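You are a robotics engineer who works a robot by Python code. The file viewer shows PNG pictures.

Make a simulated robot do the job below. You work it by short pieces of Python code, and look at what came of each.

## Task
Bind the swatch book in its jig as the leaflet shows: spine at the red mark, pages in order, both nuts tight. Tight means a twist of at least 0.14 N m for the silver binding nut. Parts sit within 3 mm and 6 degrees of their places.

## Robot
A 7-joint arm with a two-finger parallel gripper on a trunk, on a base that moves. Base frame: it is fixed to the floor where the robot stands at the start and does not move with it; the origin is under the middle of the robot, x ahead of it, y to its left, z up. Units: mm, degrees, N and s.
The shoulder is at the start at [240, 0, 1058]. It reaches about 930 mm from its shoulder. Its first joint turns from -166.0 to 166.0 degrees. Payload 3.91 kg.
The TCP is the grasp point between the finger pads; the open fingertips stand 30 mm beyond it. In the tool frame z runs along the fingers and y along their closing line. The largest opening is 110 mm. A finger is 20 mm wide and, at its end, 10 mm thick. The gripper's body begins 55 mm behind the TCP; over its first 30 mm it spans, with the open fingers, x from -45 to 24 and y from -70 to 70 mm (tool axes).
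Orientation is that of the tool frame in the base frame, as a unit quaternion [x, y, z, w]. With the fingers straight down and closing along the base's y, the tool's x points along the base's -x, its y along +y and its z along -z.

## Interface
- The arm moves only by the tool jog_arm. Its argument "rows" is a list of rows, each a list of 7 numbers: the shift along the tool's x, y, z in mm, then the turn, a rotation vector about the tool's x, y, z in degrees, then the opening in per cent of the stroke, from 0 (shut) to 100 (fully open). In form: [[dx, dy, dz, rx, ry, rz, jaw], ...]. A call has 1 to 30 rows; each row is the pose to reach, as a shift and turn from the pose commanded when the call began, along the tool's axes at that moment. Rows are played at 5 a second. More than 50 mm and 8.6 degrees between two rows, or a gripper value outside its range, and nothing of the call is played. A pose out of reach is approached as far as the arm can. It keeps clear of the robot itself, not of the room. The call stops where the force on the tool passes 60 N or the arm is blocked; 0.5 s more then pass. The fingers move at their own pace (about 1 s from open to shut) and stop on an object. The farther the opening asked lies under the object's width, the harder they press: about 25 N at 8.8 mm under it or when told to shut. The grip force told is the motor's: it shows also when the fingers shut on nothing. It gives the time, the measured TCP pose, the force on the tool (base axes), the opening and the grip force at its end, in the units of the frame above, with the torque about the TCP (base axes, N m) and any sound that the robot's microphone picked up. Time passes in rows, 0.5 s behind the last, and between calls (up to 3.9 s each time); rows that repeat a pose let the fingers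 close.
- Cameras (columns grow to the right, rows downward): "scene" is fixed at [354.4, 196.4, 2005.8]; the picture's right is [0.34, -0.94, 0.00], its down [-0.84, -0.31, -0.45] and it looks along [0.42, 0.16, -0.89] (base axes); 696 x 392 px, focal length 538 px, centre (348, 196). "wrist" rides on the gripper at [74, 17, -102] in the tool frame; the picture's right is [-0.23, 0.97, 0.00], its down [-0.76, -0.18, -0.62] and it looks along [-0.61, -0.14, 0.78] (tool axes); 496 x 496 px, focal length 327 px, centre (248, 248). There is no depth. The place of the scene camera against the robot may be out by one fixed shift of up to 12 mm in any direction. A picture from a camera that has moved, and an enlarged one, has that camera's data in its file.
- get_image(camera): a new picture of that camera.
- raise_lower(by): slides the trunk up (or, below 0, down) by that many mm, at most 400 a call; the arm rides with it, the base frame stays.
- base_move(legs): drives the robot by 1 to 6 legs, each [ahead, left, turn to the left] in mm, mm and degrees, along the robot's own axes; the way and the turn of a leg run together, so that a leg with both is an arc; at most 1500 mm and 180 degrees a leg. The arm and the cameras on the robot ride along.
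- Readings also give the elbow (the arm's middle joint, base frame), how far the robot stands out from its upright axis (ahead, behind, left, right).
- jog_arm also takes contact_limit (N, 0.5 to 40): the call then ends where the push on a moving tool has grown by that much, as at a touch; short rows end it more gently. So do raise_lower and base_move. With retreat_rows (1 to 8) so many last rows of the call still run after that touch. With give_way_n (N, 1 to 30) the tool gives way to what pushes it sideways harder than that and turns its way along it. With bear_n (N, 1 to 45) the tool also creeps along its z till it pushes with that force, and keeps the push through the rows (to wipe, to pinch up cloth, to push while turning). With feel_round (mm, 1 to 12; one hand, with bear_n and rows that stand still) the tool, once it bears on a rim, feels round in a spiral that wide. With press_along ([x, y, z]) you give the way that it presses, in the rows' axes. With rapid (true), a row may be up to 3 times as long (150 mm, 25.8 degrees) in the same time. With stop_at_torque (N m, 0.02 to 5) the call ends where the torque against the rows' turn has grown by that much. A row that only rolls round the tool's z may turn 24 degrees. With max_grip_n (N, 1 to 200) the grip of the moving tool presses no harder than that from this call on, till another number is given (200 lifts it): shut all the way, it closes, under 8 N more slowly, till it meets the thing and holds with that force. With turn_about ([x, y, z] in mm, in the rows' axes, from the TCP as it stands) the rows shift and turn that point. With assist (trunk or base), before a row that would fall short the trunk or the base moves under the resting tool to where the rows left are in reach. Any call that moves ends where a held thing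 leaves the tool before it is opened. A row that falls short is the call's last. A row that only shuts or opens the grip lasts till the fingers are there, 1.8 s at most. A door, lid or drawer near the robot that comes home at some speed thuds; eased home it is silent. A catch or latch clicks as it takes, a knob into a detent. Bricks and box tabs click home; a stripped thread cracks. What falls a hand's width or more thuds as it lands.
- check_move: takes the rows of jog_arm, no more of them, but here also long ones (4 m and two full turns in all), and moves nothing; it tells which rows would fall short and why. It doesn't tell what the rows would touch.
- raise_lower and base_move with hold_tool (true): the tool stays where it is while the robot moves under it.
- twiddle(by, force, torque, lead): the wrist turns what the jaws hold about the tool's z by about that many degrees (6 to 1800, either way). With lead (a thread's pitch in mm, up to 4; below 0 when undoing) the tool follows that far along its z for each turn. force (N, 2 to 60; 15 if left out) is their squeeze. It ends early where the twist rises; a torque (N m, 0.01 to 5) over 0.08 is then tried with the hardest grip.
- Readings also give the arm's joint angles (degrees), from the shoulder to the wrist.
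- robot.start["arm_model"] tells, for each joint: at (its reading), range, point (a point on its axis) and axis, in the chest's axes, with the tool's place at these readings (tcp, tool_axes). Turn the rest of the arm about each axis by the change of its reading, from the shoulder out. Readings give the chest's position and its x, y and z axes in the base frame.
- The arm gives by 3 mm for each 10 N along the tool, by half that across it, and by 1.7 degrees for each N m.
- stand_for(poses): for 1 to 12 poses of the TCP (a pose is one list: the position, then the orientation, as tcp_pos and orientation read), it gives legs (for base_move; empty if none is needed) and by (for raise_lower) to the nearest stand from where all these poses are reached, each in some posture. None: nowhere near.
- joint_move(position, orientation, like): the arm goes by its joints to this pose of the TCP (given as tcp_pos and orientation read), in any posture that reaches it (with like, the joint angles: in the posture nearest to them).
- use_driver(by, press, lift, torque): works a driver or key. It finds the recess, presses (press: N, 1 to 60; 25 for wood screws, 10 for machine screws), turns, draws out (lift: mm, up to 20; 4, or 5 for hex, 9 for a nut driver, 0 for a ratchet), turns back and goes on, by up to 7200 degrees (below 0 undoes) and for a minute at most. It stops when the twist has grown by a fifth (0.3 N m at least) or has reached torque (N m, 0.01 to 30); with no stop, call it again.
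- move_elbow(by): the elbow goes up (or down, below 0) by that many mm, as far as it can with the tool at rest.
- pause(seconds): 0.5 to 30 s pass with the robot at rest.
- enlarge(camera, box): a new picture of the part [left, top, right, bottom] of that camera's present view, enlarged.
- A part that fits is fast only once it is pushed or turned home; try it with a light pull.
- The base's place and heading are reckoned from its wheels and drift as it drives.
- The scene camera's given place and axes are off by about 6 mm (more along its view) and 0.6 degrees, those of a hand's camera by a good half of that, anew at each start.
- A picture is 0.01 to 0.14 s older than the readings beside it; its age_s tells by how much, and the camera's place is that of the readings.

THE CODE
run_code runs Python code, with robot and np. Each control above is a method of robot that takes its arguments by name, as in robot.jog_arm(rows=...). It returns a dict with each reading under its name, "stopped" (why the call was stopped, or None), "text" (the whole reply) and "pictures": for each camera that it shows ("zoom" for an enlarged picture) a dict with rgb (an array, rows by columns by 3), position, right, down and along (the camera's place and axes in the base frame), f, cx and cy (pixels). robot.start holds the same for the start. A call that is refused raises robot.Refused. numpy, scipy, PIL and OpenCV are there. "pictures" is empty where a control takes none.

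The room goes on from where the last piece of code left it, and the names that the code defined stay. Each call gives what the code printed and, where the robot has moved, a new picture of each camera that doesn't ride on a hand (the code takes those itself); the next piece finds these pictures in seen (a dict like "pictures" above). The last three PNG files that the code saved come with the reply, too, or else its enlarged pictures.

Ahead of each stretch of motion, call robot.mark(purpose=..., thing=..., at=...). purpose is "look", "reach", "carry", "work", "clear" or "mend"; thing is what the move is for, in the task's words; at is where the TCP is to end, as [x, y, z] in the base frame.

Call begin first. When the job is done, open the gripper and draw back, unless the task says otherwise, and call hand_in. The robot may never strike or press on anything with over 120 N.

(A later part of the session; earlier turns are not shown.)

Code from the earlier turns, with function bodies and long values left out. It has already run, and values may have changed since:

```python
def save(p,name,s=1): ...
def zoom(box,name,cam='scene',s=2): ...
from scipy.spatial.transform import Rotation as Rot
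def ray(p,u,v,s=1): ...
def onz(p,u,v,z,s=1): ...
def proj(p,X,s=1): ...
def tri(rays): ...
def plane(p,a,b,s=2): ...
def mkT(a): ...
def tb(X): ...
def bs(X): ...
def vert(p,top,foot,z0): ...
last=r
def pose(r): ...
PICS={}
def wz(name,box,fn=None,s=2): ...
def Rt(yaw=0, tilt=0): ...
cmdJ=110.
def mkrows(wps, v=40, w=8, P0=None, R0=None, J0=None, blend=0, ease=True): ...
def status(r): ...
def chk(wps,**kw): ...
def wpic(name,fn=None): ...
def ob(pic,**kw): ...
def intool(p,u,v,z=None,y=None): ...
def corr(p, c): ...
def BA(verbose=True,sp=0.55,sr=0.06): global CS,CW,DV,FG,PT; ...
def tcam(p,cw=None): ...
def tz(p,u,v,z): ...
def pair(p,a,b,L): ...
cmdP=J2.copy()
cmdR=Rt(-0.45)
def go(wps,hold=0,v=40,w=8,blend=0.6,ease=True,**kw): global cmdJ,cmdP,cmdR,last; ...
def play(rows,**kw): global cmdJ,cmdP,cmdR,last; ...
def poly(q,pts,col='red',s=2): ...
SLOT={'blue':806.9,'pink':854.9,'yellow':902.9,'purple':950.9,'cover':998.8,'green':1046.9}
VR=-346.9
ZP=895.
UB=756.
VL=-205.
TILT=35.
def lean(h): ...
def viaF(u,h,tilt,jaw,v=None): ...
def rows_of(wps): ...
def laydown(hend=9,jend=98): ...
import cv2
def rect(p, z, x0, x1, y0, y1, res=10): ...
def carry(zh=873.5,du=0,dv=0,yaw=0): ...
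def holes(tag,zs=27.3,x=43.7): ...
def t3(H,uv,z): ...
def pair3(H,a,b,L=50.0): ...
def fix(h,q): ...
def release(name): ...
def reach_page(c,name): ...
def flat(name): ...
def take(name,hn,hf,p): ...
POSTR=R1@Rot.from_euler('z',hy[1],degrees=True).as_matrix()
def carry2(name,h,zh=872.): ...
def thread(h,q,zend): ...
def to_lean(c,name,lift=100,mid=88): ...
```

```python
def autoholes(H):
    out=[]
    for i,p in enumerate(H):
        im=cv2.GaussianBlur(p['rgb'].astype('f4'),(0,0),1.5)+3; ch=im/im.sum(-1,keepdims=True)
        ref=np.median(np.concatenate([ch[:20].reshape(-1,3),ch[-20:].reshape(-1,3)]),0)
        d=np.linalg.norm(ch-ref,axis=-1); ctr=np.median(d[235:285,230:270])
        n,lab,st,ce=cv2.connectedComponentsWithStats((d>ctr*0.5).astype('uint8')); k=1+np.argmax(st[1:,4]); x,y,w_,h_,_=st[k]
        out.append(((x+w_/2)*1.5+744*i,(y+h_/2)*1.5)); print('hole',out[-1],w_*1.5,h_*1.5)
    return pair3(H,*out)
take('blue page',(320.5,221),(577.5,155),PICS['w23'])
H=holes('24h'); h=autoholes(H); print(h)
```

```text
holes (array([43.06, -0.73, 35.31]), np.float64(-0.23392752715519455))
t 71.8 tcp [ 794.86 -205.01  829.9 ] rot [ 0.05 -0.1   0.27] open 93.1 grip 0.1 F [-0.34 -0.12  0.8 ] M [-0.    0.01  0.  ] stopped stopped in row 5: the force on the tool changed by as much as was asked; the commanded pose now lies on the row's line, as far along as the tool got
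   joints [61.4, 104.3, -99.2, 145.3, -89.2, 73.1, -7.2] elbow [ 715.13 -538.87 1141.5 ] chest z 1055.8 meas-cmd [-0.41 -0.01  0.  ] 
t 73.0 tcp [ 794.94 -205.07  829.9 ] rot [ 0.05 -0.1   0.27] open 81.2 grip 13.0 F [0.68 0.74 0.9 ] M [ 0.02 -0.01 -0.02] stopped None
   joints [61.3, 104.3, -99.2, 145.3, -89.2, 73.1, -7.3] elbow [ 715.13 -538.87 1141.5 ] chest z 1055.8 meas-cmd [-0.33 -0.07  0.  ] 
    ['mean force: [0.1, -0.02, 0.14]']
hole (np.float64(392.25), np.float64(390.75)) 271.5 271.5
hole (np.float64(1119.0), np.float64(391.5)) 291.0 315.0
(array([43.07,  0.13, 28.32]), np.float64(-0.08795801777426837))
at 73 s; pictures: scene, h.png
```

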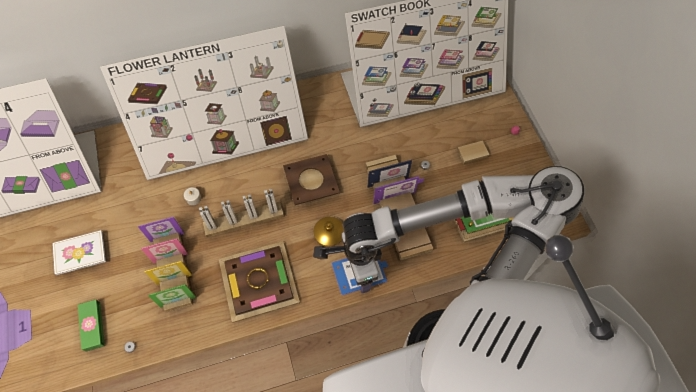

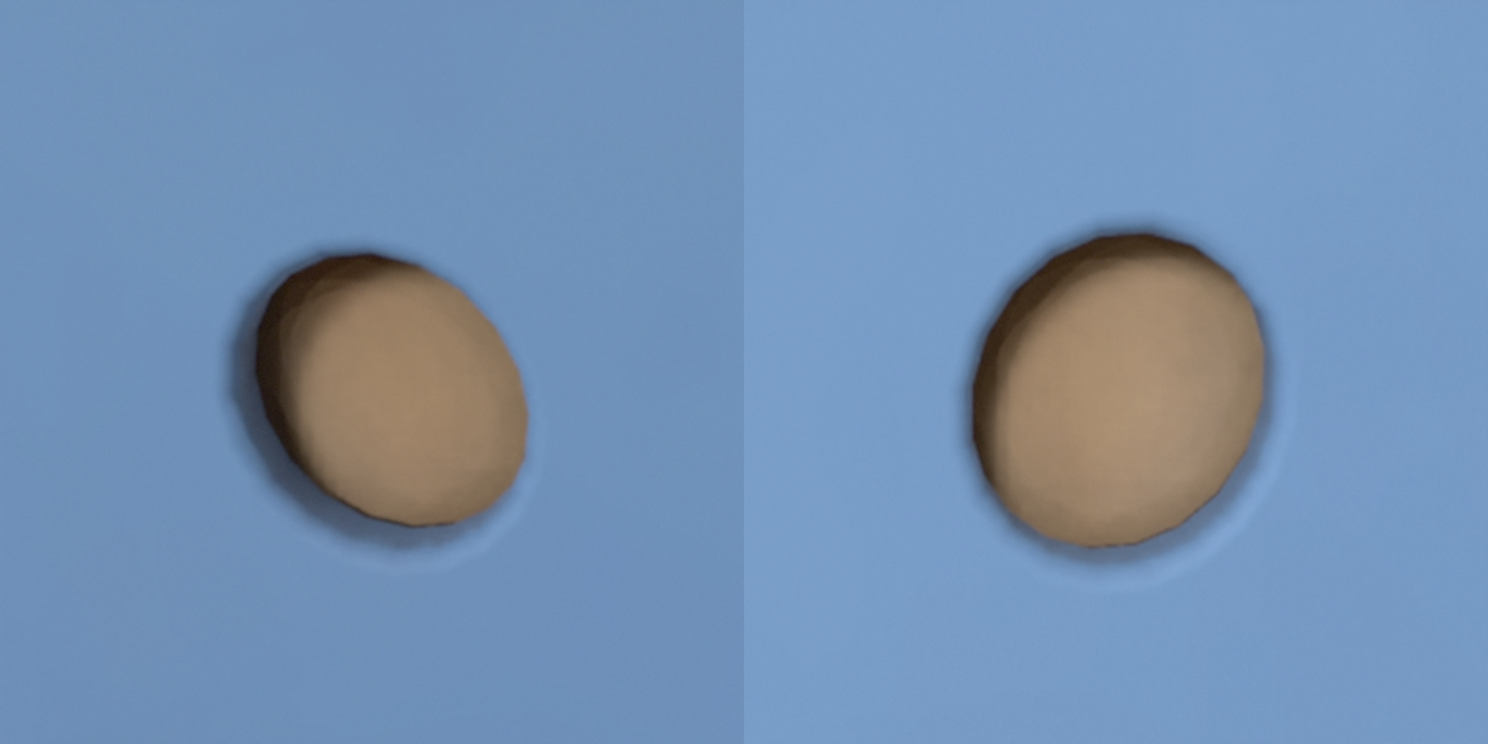

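```python
carry2('blue page',h); H=holes('25h')
```

```text
t 76.2 tcp [ 845.88 -536.85  871.8 ] rot [ 0.1  -0.2  -0.09] open 81.2 grip 12.7 F [-0.1  0.2  0.4] M [-0.03 -0.02  0.03] stopped None
   joints [100.0, 95.0, -89.8, 117.4, -85.4, 87.8, -72.3] elbow [ 492.71 -610.65 1086.8 ] chest z 1055.8 meas-cmd [-0.63 -0.33 -0.2 ]
at 76 s; pictures: scene, h.png
```

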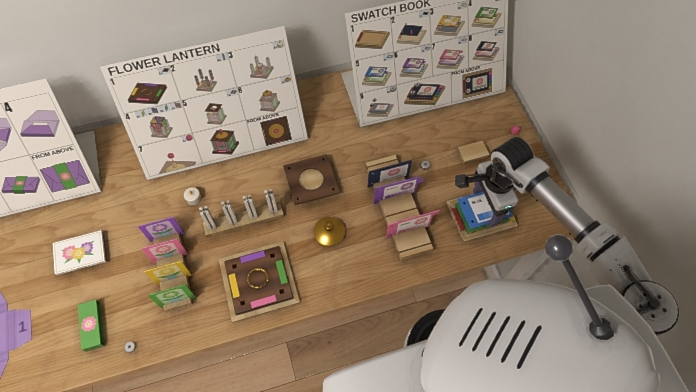

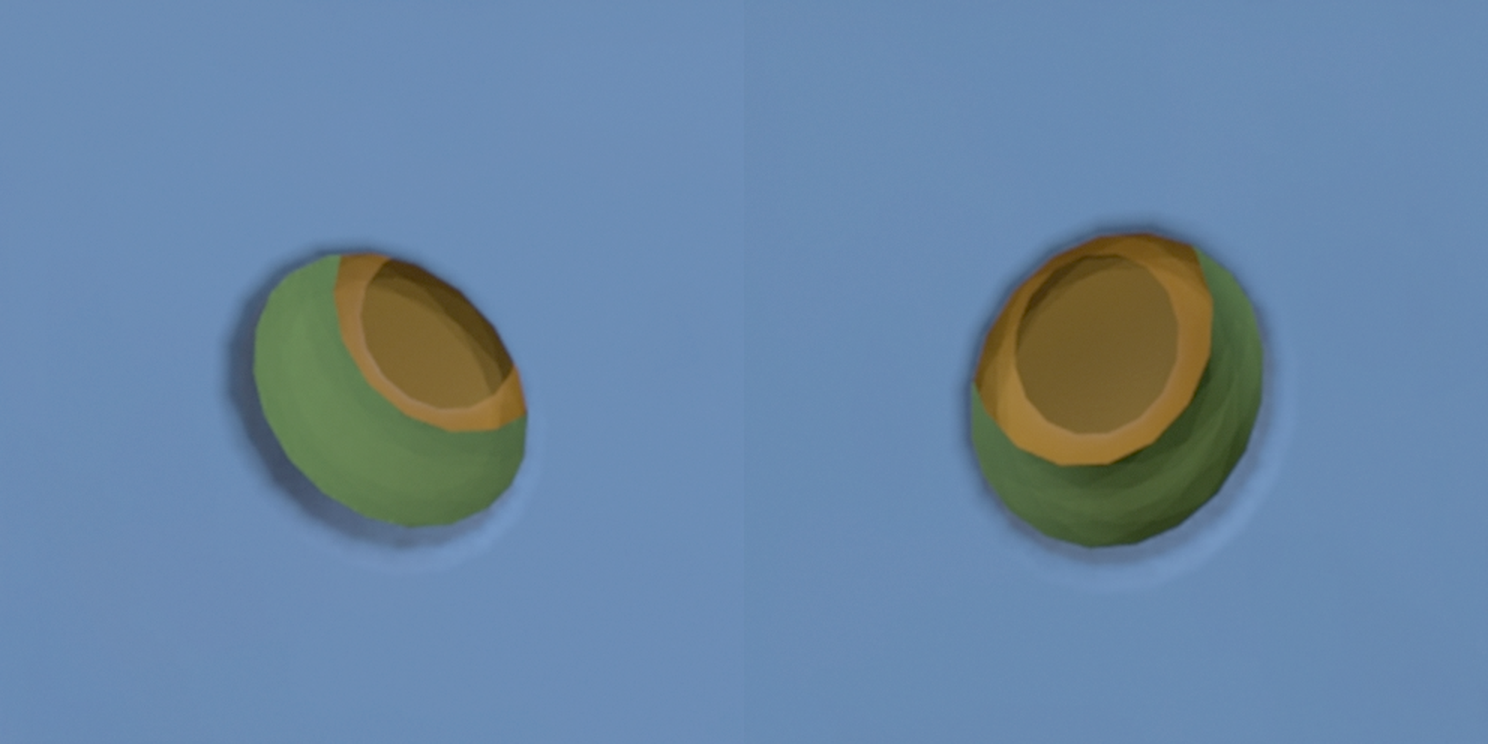

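```python
q=pair3(H,(438,329),(1098,345)); thread(h,q,850); wpic('w26','a.png')
```

```text
posts (array([43.05,  0.18, 33.53]), np.float64(-0.05198970401680787))
shift tool [-0.02  0.03  0.  ] turn 0.0359683137574605
gap 4.010187605505055 post in cmd frame [ 846.85 -493.47  872.  ]
t 78.5 tcp [ 846.7  -536.58  849.1 ] rot [ 0.05 -0.1  -0.09] open 81.2 grip 13.1 F [-0.5 -0.5 -0.7] M [-0.01 -0.01 -0.01] stopped stopped in row 8: the force on the tool changed by as much as was asked; the commanded pose now lies on the row's line, as far along as the tool got
   joints [99.9, 93.6, -92.4, 117.5, -87.9, 86.2, -72.1] elbow [ 492.28 -612.07 1077.1 ] chest z 1055.8 meas-cmd [ 0.16 -0.04  0.  ] 
cam in tool [  74.43   17.49 -103.4 ]
at 79 s; pictures: scene, a.png
```

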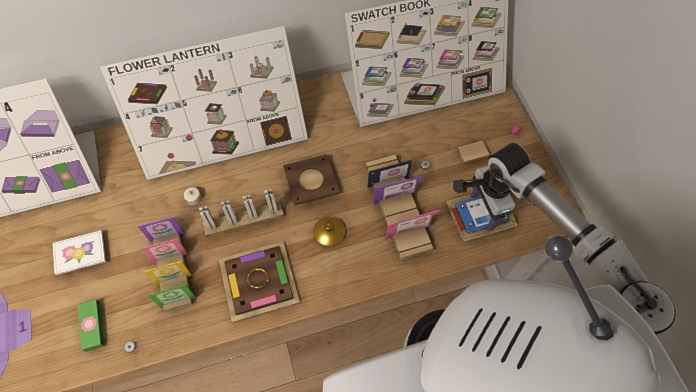

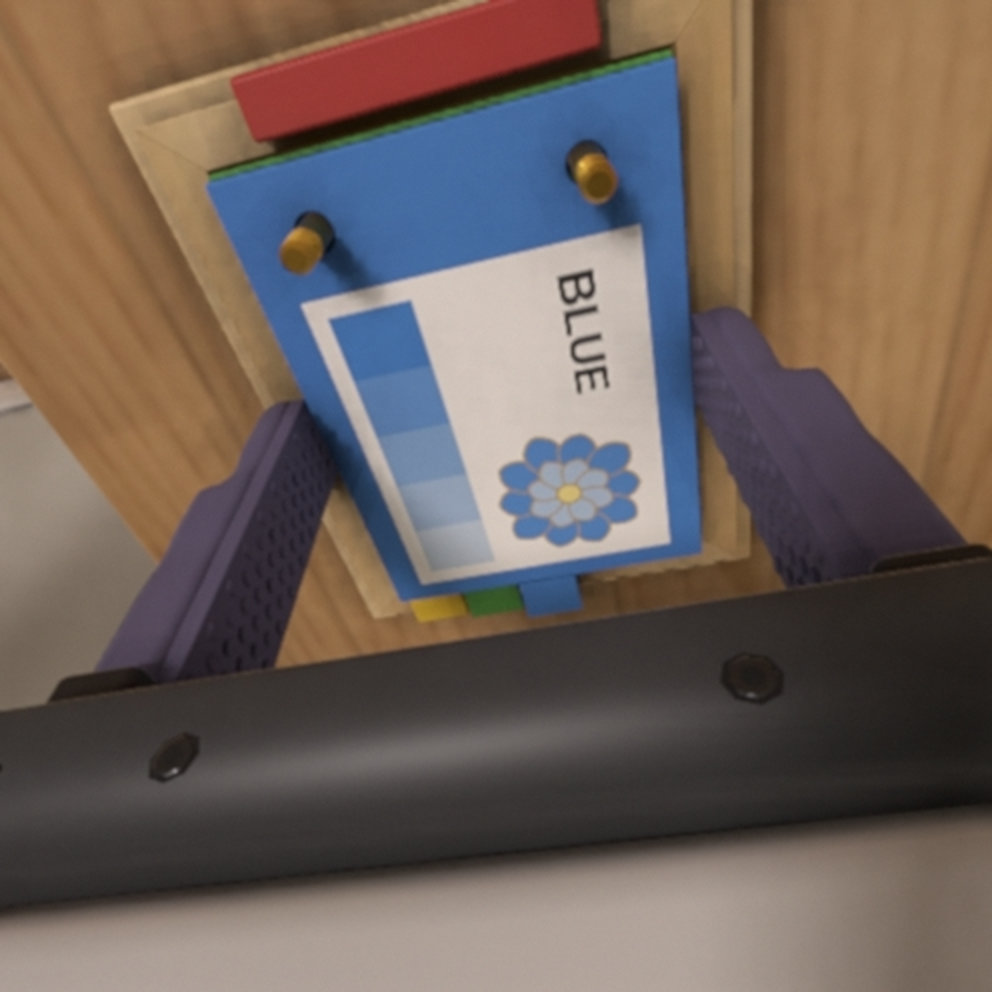

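```python
def reach_page(c,name):
    u=SLOT[c]; c0=tb(cmdP)
    robot.mark(purpose='reach',thing=name,at=list(bs([u,VR,ZP])))
    f=0.42
    return go([(bs([c0[0],c0[1],c0[2]+36]),cmdR,92),(bs([c0[0]+f*(u-c0[0]),-460,942]),Rt(),24),(bs([u,VR,945]),Rt(),22),(bs([u,VR,ZP+15]),Rt(),22),(bs([u,VR,ZP]),Rt(),22)],v=36,max_grip_n=200)
release('blue page'); reach_page('purple','purple page')
wpic('w27','a.png')
```

```text
t 79.3 tcp [ 846.7  -536.58  849.1 ] rot [ 0.05 -0.1  -0.09] open 92.2 grip 0.0 F [-0.14 -0.02  0.5 ] M [ 0.01  0.01 -0.01] stopped None
   joints [99.9, 93.6, -92.4, 117.5, -87.9, 86.2, -72.1] elbow [ 492.28 -612.07 1077.1 ] chest z 1055.8 meas-cmd [ 0.16 -0.04  0.  ] 
    ['mean force: [-0.14, 0.02, 0.04]']
t 82.0 tcp [ 951.92 -346.48  896.  ] rot [0.1  0.05 0.16] open 22.5 grip 0.1 F [ 0.02 -0.14 -0.5 ] M [-0.04  0.02 -0.05] stopped None
   joints [70.8, 100.0, -89.6, 115.2, -80.6, 86.1, -45.6] elbow [ 669.06 -571.21 1118.6 ] chest z 1055.8 meas-cmd [1.02 0.42 1.  ] 
cam in tool [  74.28   15.43 -100.18]
at 82 s; pictures: scene, a.png
```

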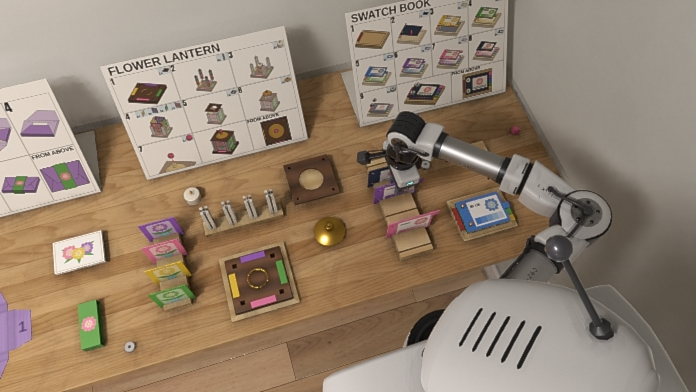

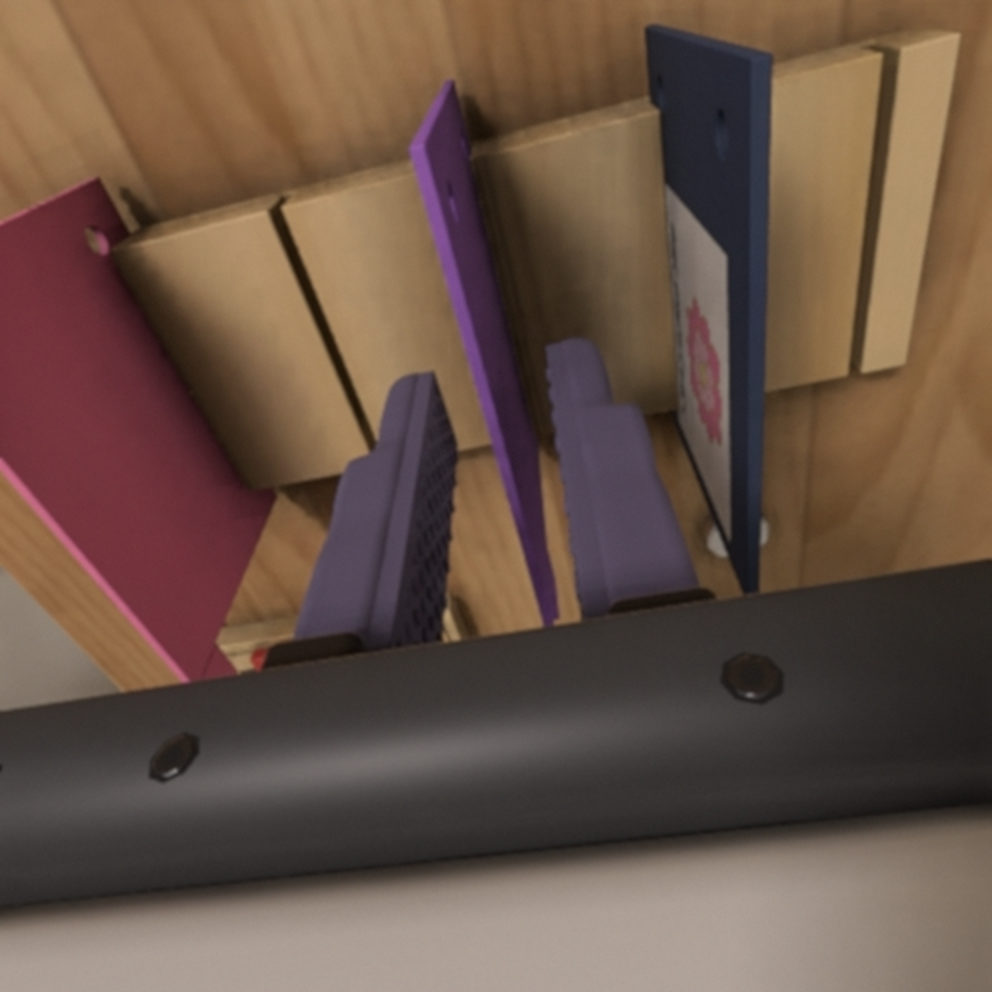

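```python
to_lean('purple','purple page')
assert last['stopped'] and abs(tb(last['tcp_pos'])[2]-874.5)<3 and last['opening']>0.7
flat('purple page'); wpic('w28','a.png')
```

```text
t 83.2 tcp [ 951.86 -346.56  896.1 ] rot [0.2  0.1  0.16] open 1.6 grip 24.8 F [-0.68  0.26 -0.2 ] M [0.   0.   0.02] stopped None
   joints [70.8, 100.0, -89.6, 115.2, -80.6, 86.1, -45.6] elbow [ 669.35 -572.67 1120.1 ] chest z 1055.8 meas-cmd [0.96 0.34 1.1 ] 
    ['mean force: [-0.14, 0.15, -0.19]']
t 86.0 tcp [ 804.46 -205.15  879.7 ] rot [ 0.04 35.07  0.31] open 1.3 grip 25.1 F [-1.26 -0.69 -0.4 ] M [-0.   -0.04  0.02] stopped None
   joints [54.2, 99.7, -96.8, 122.5, -53.2, 93.5, -24.8] elbow [ 756.06 -518.03 1115.1 ] chest z 1055.8 meas-cmd [-2.47 -0.15 -0.44] 
t 87.4 tcp [ 807.06 -204.33  875.1 ] rot [ 0.04 35.07  0.31] open 1.3 grip 25.0 F [-0.48  0.36  0.  ] M [-0.02  0.03 -0.05] stopped stopped in row 4: the force on the tool changed by as much as was asked; the commanded pose now lies on the row's line, as far along as the tool got
   joints [54.0, 99.3, -97.4, 122.3, -53.9, 93.2, -25.0] elbow [ 755.12 -518.46 1107.2 ] chest z 1055.8 meas-cmd [0.12 0.67 0.  ] 
t 91.5 tcp [ 794.7  -204.39  837.9 ] rot [ 0.   -0.26  0.27] open 96.9 grip 0.0 F [ 0.02 -0.64  0.  ] M [ 0.04 -0.05  0.01] stopped None
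   joints [61.7, 104.2, -97.7, 145.4, -88.2, 74.1, -7.3] elbow [ 714.52 -543.4  1140.  ] chest z 1055.8 meas-cmd [-1.3   0.61  0.2 ] 
cam in tool [  76.05   18.45 -100.42]
at 92 s; pictures: scene, a.png
```

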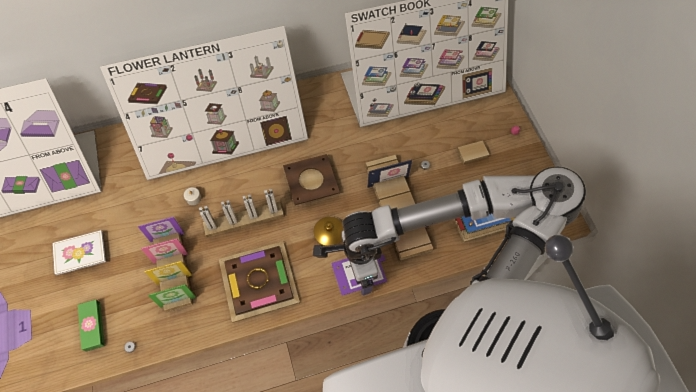

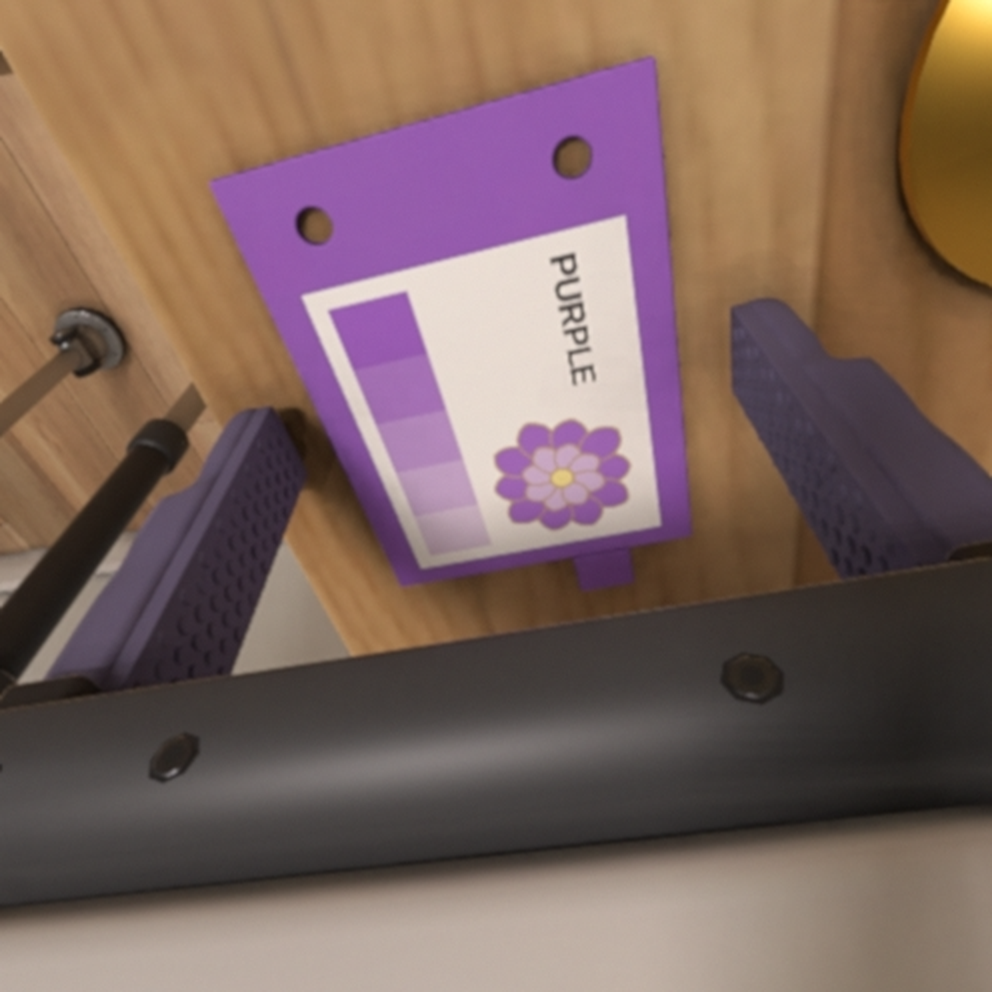

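```python
take('purple page',(314.5,225),(572.5,157),PICS['w28'])
H=holes('29h'); h=autoholes(H); print(h)
assert 80<last['opening']<82.5 and abs(h[0][2]-28.3)<1.2 and abs(h[0][0]-43)<3
carry2('purple page',h); H=holes('30h')
```

```text
holes (array([43.06, -1.74, 34.05]), np.float64(-0.5846523219319021))
t 93.2 tcp [ 792.06 -204.93  831.1 ] rot [-0.05 -0.15  0.27] open 92.9 grip 0.1 F [ 0.38 -0.16  0.8 ] M [-0.01  0.05 -0.01] stopped stopped in row 5: the force on the tool changed by as much as was asked; the commanded pose now lies on the row's line, as far along as the tool got
   joints [61.5, 103.8, -99.0, 145.7, -89.5, 73.7, -6.8] elbow [ 719.24 -542.91 1133.6 ] chest z 1055.8 meas-cmd [-2.2   0.07  0.  ] 
t 94.2 tcp [ 792.36 -205.03  831.1 ] rot [-0.05 -0.15  0.27] open 81.3 grip 14.4 F [-0.28  0.46 -0.4 ] M [0.03 0.03 0.  ] stopped None
   joints [61.5, 103.8, -99.0, 145.6, -89.5, 73.7, -6.9] elbow [ 716.42 -545.55 1135.5 ] chest z 1055.8 meas-cmd [-1.9  -0.03  0.  ] 
    ['mean force: [-0.05, 0.1, 0.34]']
hole (np.float64(378.0), np.float64(389.25)) 273.0 271.5
hole (np.float64(1101.0), np.float64(372.0)) 291.0 315.0
(array([43.37, -0.21, 28.37]), np.float64(-0.5360087326171208))
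t 97.4 tcp [ 847.36 -535.7   870.6 ] rot [-0.    0.26 -0.76] open 81.2 grip 14.0 F [ 0.07 -0.92  0.6 ] M [ 0.01  0.02 -0.05] stopped None
   joints [99.7, 94.7, -89.8, 117.2, -85.7, 88.1, -71.6] elbow [ 495.47 -610.45 1084.7 ] chest z 1055.8 meas-cmd [ 0.84  1.12 -1.4 ]
at 97 s; pictures: scene, h.png
```

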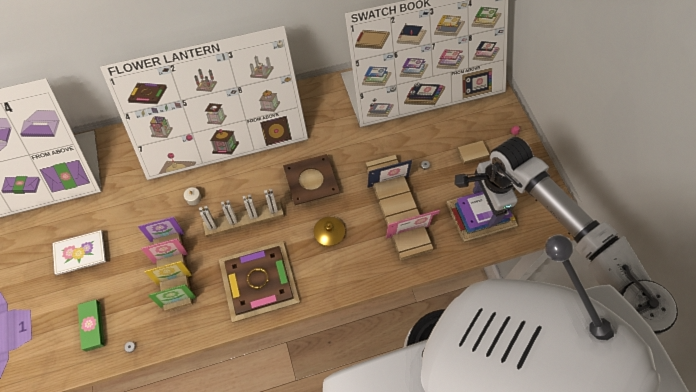

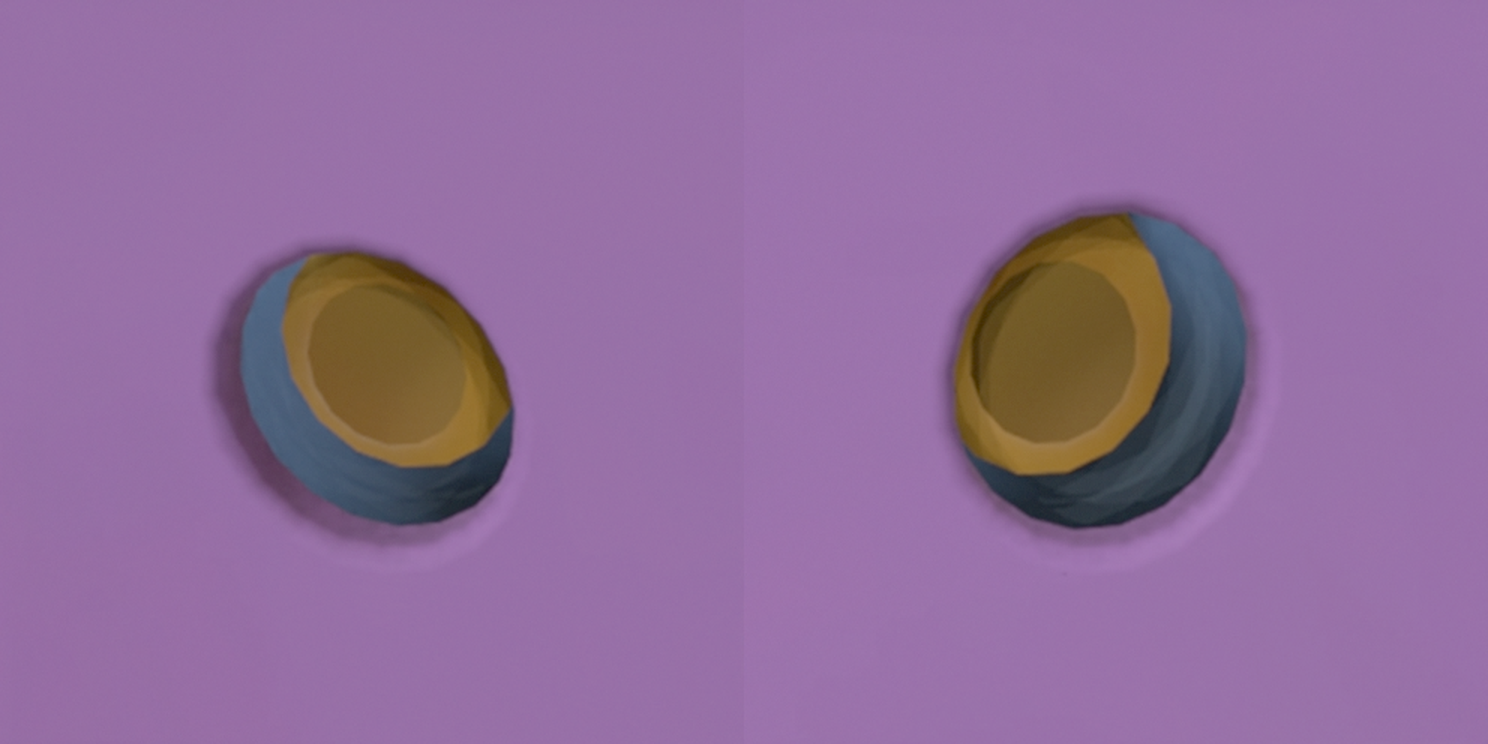

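```python
q=pair3(H,(387,363),(1054,352)); thread(h,q,852.2); wpic('w31','a.png')
```

```text
posts (array([43.15, -0.97, 32.13]), np.float64(-0.7052396053715222))
shift tool [-0.22 -0.62  0.  ] turn -0.1692308727544014
gap 2.5637858523815593 post in cmd frame [ 846.05 -493.66  872.  ]
t 99.6 tcp [ 844.38 -535.86  851.3 ] rot [-0.05  0.1  -0.76] open 81.2 grip 14.3 F [ 0.26 -0.32  0.1 ] M [-0.09  0.    0.  ] stopped stopped in row 8: the force on the tool changed by as much as was asked; the commanded pose now lies on the row's line, as far along as the tool got
   joints [99.8, 93.5, -92.0, 117.4, -87.8, 86.8, -71.5] elbow [ 494.42 -612.04 1075.4 ] chest z 1055.7 meas-cmd [-1.51  1.17  0.  ] 
cam in tool [  72.31   19.4  -102.6 ]
at 100 s; pictures: scene, a.png
```

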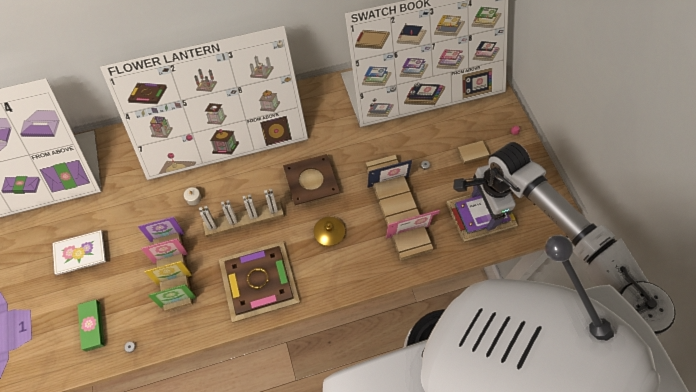

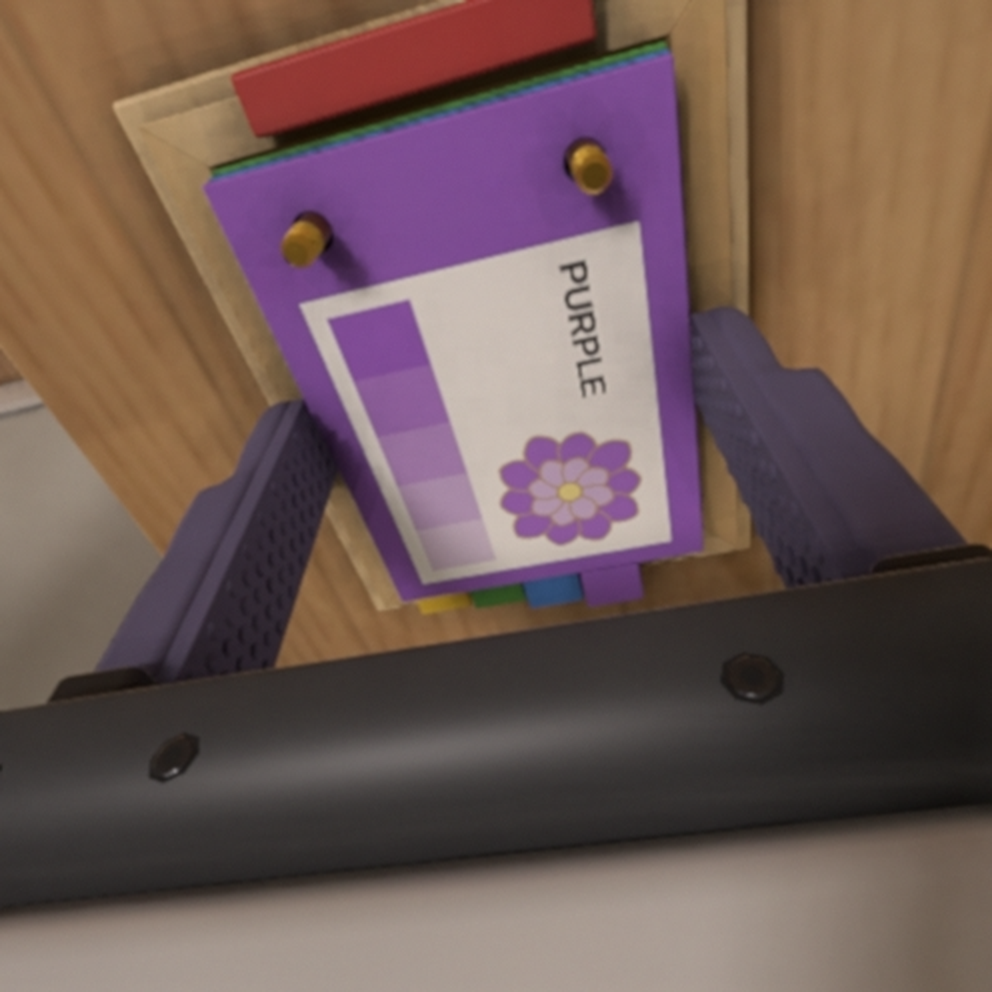

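```python
POSTC=bs([846.6,-493.5,869])
release('purple page'); reach_page('pink','pink page')
wpic('w32','a.png')
```

```text
t 100.4 tcp [ 844.38 -535.86  851.3 ] rot [-0.05  0.1  -0.14] open 92.4 grip 0.0 F [1.2  0.61 0.1 ] M [-0.02  0.03 -0.01] stopped None
   joints [99.8, 93.5, -92.0, 117.4, -87.8, 86.8, -72.0] elbow [ 494.42 -612.04 1075.4 ] chest z 1055.8 meas-cmd [-1.51  1.17  0.  ] 
    ['mean force: [-0.03, -0.34, 0.21]']
t 102.9 tcp [ 853.01 -345.32  896.5 ] rot [ 0.1  -0.2   0.37] open 23.5 grip 0.1 F [ 0.52  0.36 -1.  ] M [ 0.01  0.02 -0.01] stopped None
   joints [83.4, 100.9, -86.6, 133.2, -79.8, 84.9, -40.3] elbow [ 600.06 -599.4  1127.  ] chest z 1055.8 meas-cmd [-1.89  1.58  1.5 ] 
cam in tool [  74.58   17.16 -101.21]
at 103 s; pictures: scene, a.png
```

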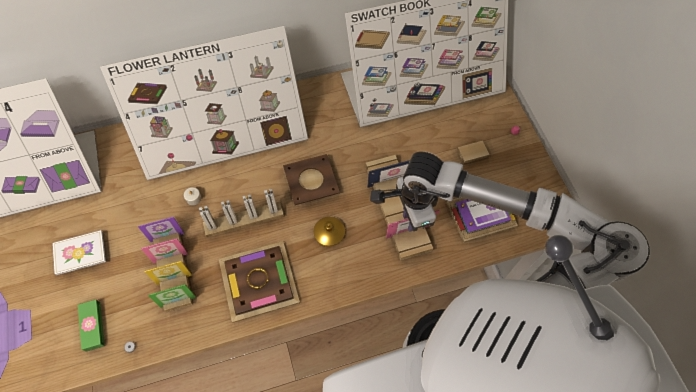

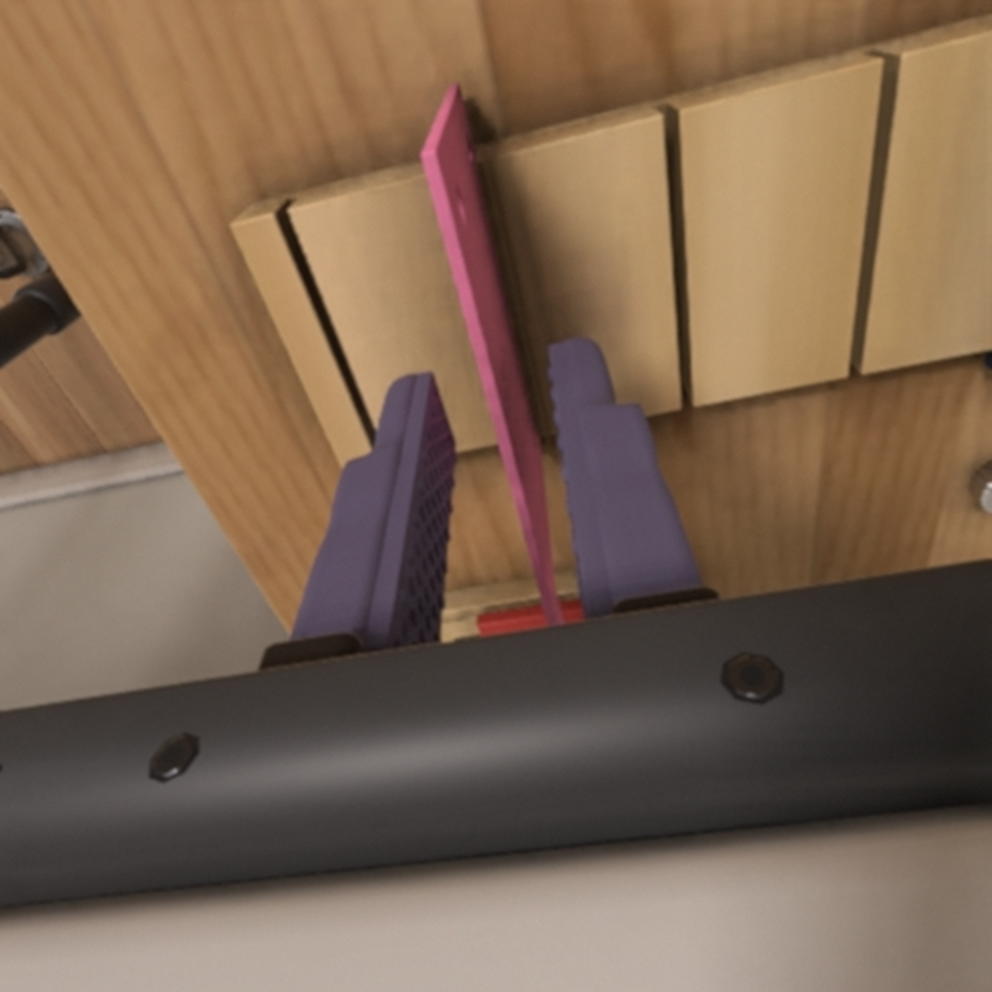

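```python
to_lean('pink','pink page',54,44)
assert last['stopped'] and abs(tb(last['tcp_pos'])[2]-874.5)<3 and last['opening']>0.7
flat('pink page'); wpic('w33','a.png')
```

```text
t 104.3 tcp [ 853.23 -345.36  896.5 ] rot [ 0.15 -0.31  0.27] open 1.6 grip 25.4 F [ 0.  -0.5  0.3] M [ 0.02 -0.06 -0.03] stopped None
   joints [83.4, 100.9, -86.6, 133.2, -79.9, 84.8, -40.2] elbow [ 595.64 -596.63 1125.3 ] chest z 1055.8 meas-cmd [-1.67  1.54  1.5 ] 
    ['mean force: [0.25, -0.08, 0.01]']
t 106.3 tcp [ 805.75 -203.24  881.1 ] rot [-0.11 35.14  0.15] open 1.2 grip 25.0 F [ 0.08 -0.56 -0.9 ] M [-0.02 -0.01 -0.02] stopped None
   joints [54.0, 100.1, -96.8, 122.3, -52.9, 93.3, -24.9] elbow [ 757.65 -516.22 1114.5 ] chest z 1055.8 meas-cmd [-1.18  1.76  0.96] 
t 107.7 tcp [ 806.13 -203.9   875.6 ] rot [-0.01 34.93  0.31] open 1.2 grip 24.5 F [0.1 0.3 0.9] M [0.02 0.05 0.03] stopped stopped in row 4: the force on the tool changed by as much as was asked; the commanded pose now lies on the row's line, as far along as the tool got
   joints [53.9, 99.7, -97.4, 122.3, -53.7, 93.0, -25.0] elbow [ 755.89 -516.91 1113.6 ] chest z 1055.8 meas-cmd [-0.8  1.1  0. ] 
t 111.8 tcp [ 795.55 -203.41  837.5 ] rot [ 0.1  -0.2   0.16] open 96.9 grip 0.1 F [-0.26 -0.18  0.8 ] M [-0.06 -0.02  0.05] stopped None
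   joints [61.8, 104.6, -97.7, 145.5, -88.1, 73.6, -7.4] elbow [ 714.09 -544.32 1142.  ] chest z 1055.8 meas-cmd [-0.45  1.59 -0.2 ] 
cam in tool [  74.3    17.02 -102.61]
at 112 s; pictures: scene, a.png
```

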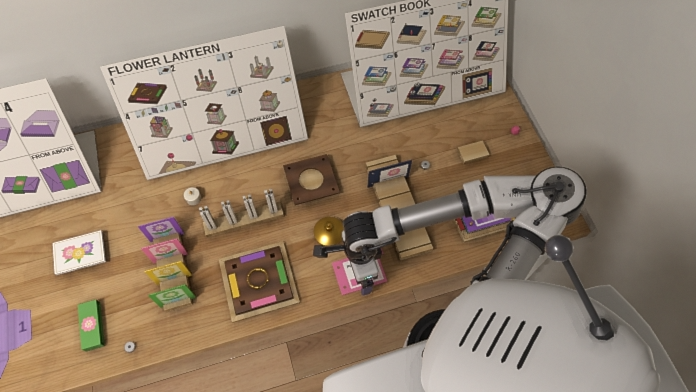

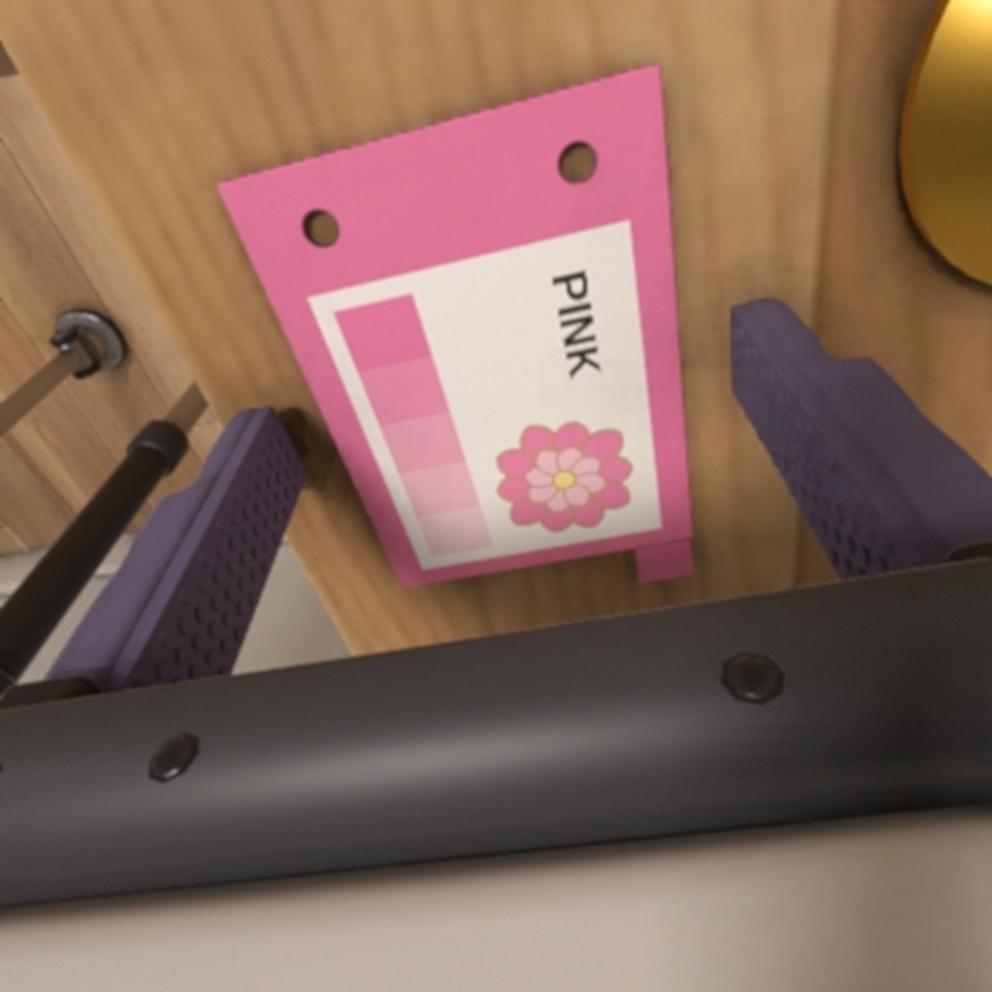

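```python
take('pink page',(321.5,228),(577.5,162),PICS['w33'])
H=holes('34h'); h=autoholes(H); print(h)
assert 80<last['opening']<82.5 and abs(h[0][2]-28.3)<1.2 and abs(h[0][0]-43)<3
def carry3(name,h,zh=872.):
    R=POSTR@Rot.from_euler('z',-h[1],degrees=True).as_matrix(); P=POSTC-R@np.array([h[0][0],h[0][1],0]); P[2]=zh
    c=tb(cmdP); e=tb(P)
    robot.mark(purpose='carry',thing=name,at=[P[0],P[1],855])
    return go([(bs([c[0],c[1],892]),Rt(),cmdJ),(P+[0,0,22],R,cmdJ),(P,R,cmdJ)],v=36)
carry3('pink page',h); H=holes('35h')
```

```text
holes (array([41.94, -0.92, 34.93]), np.float64(-0.36362546494205694))
t 113.4 tcp [ 794.58 -205.05  829.3 ] rot [ 0.05 -0.1   0.16] open 93.0 grip 0.0 F [-0.51  1.    0.  ] M [0.04 0.02 0.04] stopped stopped in row 5: the force on the tool changed by as much as was asked; the commanded pose now lies on the row's line, as far along as the tool got
   joints [61.6, 104.1, -99.1, 145.5, -89.4, 73.2, -7.2] elbow [ 718.66 -543.35 1134.9 ] chest z 1055.8 meas-cmd [-0.49 -0.05  0.  ] 
t 114.3 tcp [ 794.58 -205.05  829.3 ] rot [ 0.05 -0.1   0.16] open 81.4 grip 13.6 F [-0.28 -0.54  0.3 ] M [0.01 0.02 0.01] stopped None
   joints [61.6, 104.1, -99.1, 145.5, -89.4, 73.2, -7.2] elbow [ 718.66 -543.35 1134.9 ] chest z 1055.8 meas-cmd [-0.49 -0.05  0.  ] 
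    ['mean force: [0.01, -0.03, 0.43]']
hole (np.float64(385.5), np.float64(408.75)) 291.0 271.5
hole (np.float64(1115.25), np.float64(406.5)) 292.5 315.0
(array([42.85, -0.04, 27.82]), np.float64(-0.16646252921502305))
t 117.5 tcp [ 846.46 -536.41  872.8 ] rot [-0.26 -0.   -0.14] open 81.3 grip 14.0 F [ 0.82  0.77 -0.9 ] M [-0.01 -0.   -0.01] stopped None
   joints [99.7, 99.9, -92.6, 117.3, -82.5, 83.3, -72.5] elbow [ 491.32 -609.   1116.2 ] chest z 1055.8 meas-cmd [ 0.04 -0.05  0.8 ]
at 117 s; pictures: scene, h.png
```

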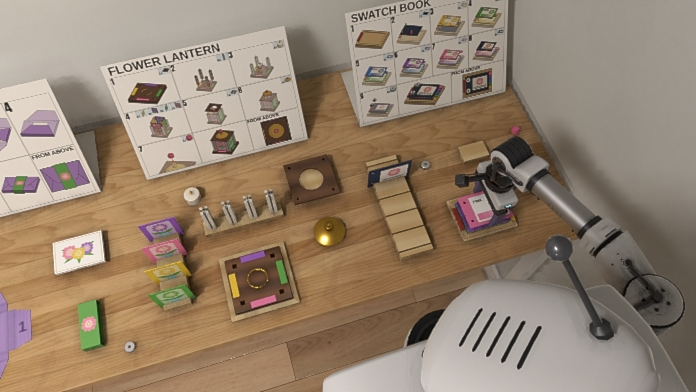

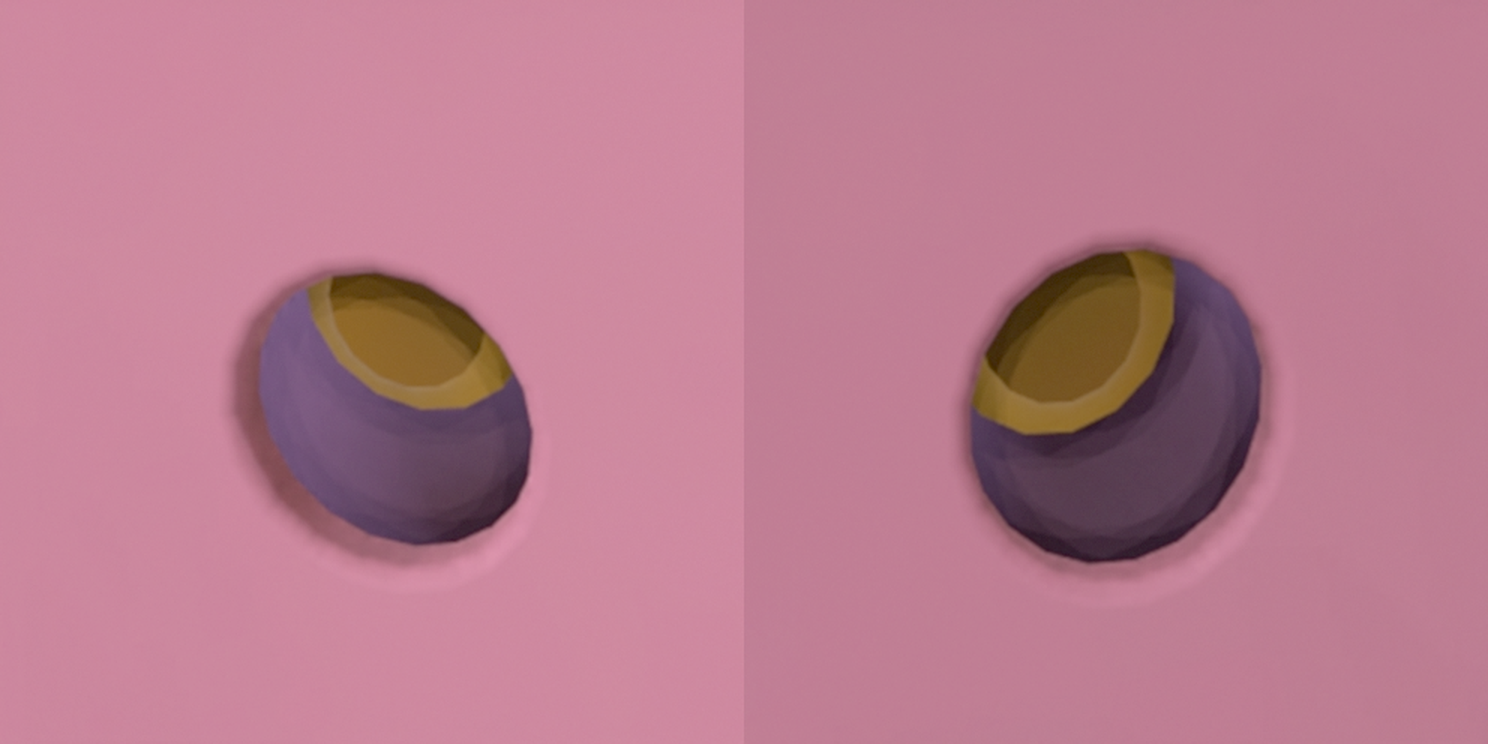

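```python
h=pair3(H,(396,409),(1116,406)); print(h)
q=pair3(H,(408,306),(1059,312)); thread(h,q,854.5); wpic('w36','a.png')
```

```text
(array([42.69,  0.02, 28.4 ]), np.float64(-0.24869413254165323))
posts (array([43.71, -0.58, 34.27]), np.float64(-0.3111805998635824))
shift tool [ 1.01 -0.55  0.  ] turn -0.06248646732192914
gap 4.666117176916688 post in cmd frame [ 846.07 -492.64  872.  ]
t 119.5 tcp [ 845.29 -534.79  856.3 ] rot [-0.2  -0.1  -0.14] open 81.3 grip 13.8 F [-0.11 -2.16  0.6 ] M [ 0.01 -0.04  0.  ] stopped stopped in row 7: the force on the tool changed by as much as was asked; the commanded pose now lies on the row's line, as far along as the tool got
   joints [99.5, 98.7, -94.7, 117.7, -84.6, 81.9, -72.0] elbow [ 495.34 -608.61 1106.8 ] chest z 1055.8 meas-cmd [-0.58  0.54  0.  ] 
cam in tool [  73.39   19.08 -100.53]
at 120 s; pictures: scene, a.png
```

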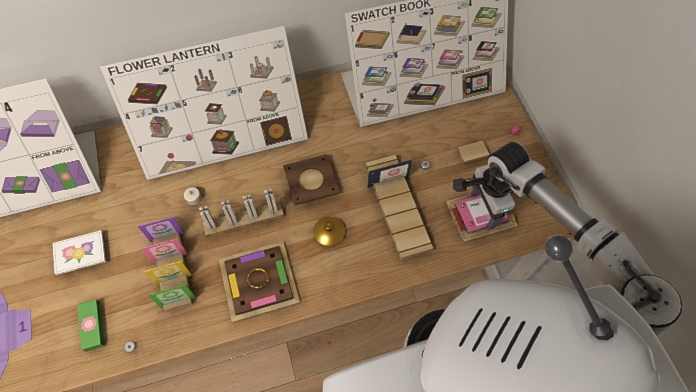

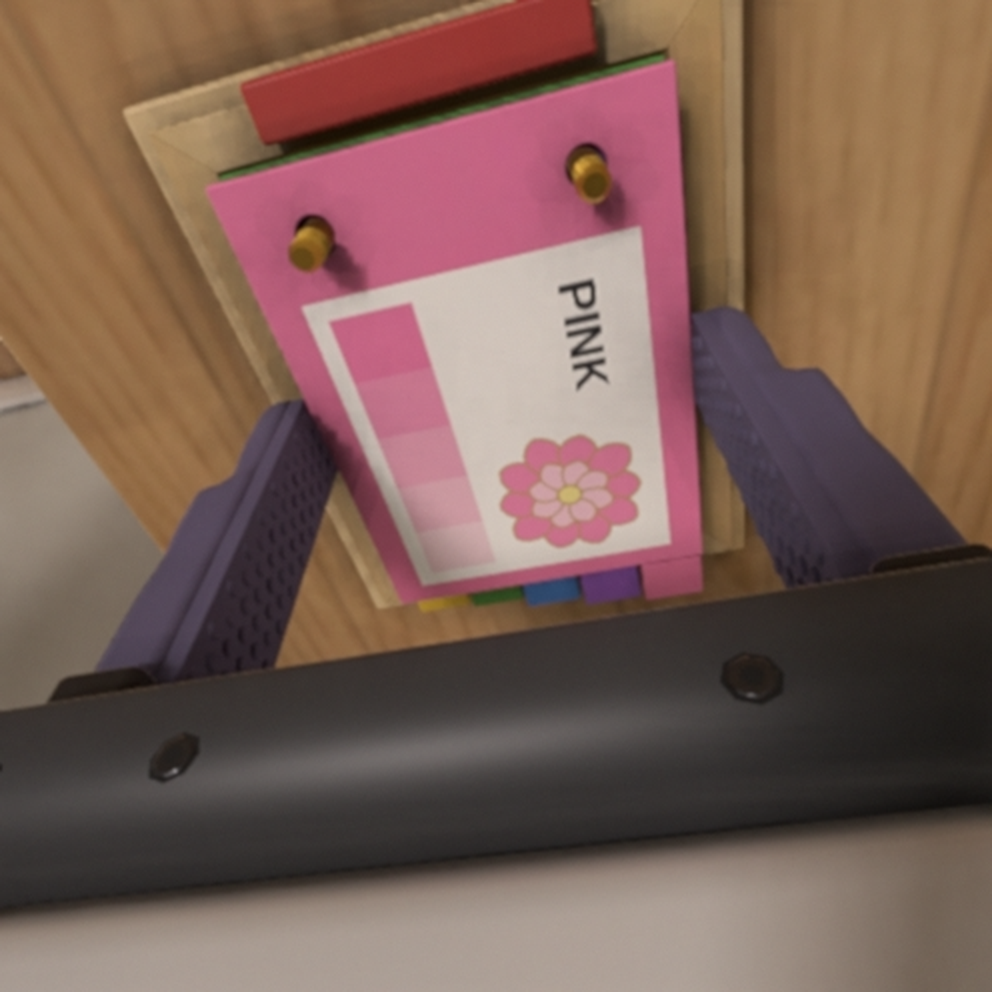

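```python
release('pink page'); wpic('w37','b.png'); reach_page('cover','front cover')
wpic('w38','a.png'); zj4=zoom([435,178,530,248],'c.png')
```

```text
t 120.3 tcp [ 845.29 -534.79  856.3 ] rot [-0.2  -0.1  -0.14] open 92.2 grip 0.0 F [-0.92  0.43  0.5 ] M [-0.02  0.01  0.02] stopped None
   joints [99.5, 98.7, -94.7, 117.7, -84.6, 81.9, -72.0] elbow [ 495.34 -608.61 1106.8 ] chest z 1055.8 meas-cmd [-0.58  0.54  0.  ] 
    ['mean force: [0.03, 0.03, -0.13]']
cam in tool [  73.47   19.14 -100.53]
t 123.2 tcp [ 998.15 -345.86  893.4 ] rot [0.05 0.15 0.01] open 22.2 grip 0.1 F [-0.2 -0.1  0.7] M [-0.01 -0.01  0.01] stopped None
   joints [64.2, 103.0, -93.7, 105.4, -78.3, 83.1, -49.6] elbow [ 704.12 -552.25 1136.1 ] chest z 1055.8 meas-cmd [-0.65  1.04 -1.6 ] 
cam in tool [  73.84   16.75 -101.78]
at 123 s; pictures: scene, b.png, a.png, c.png
```

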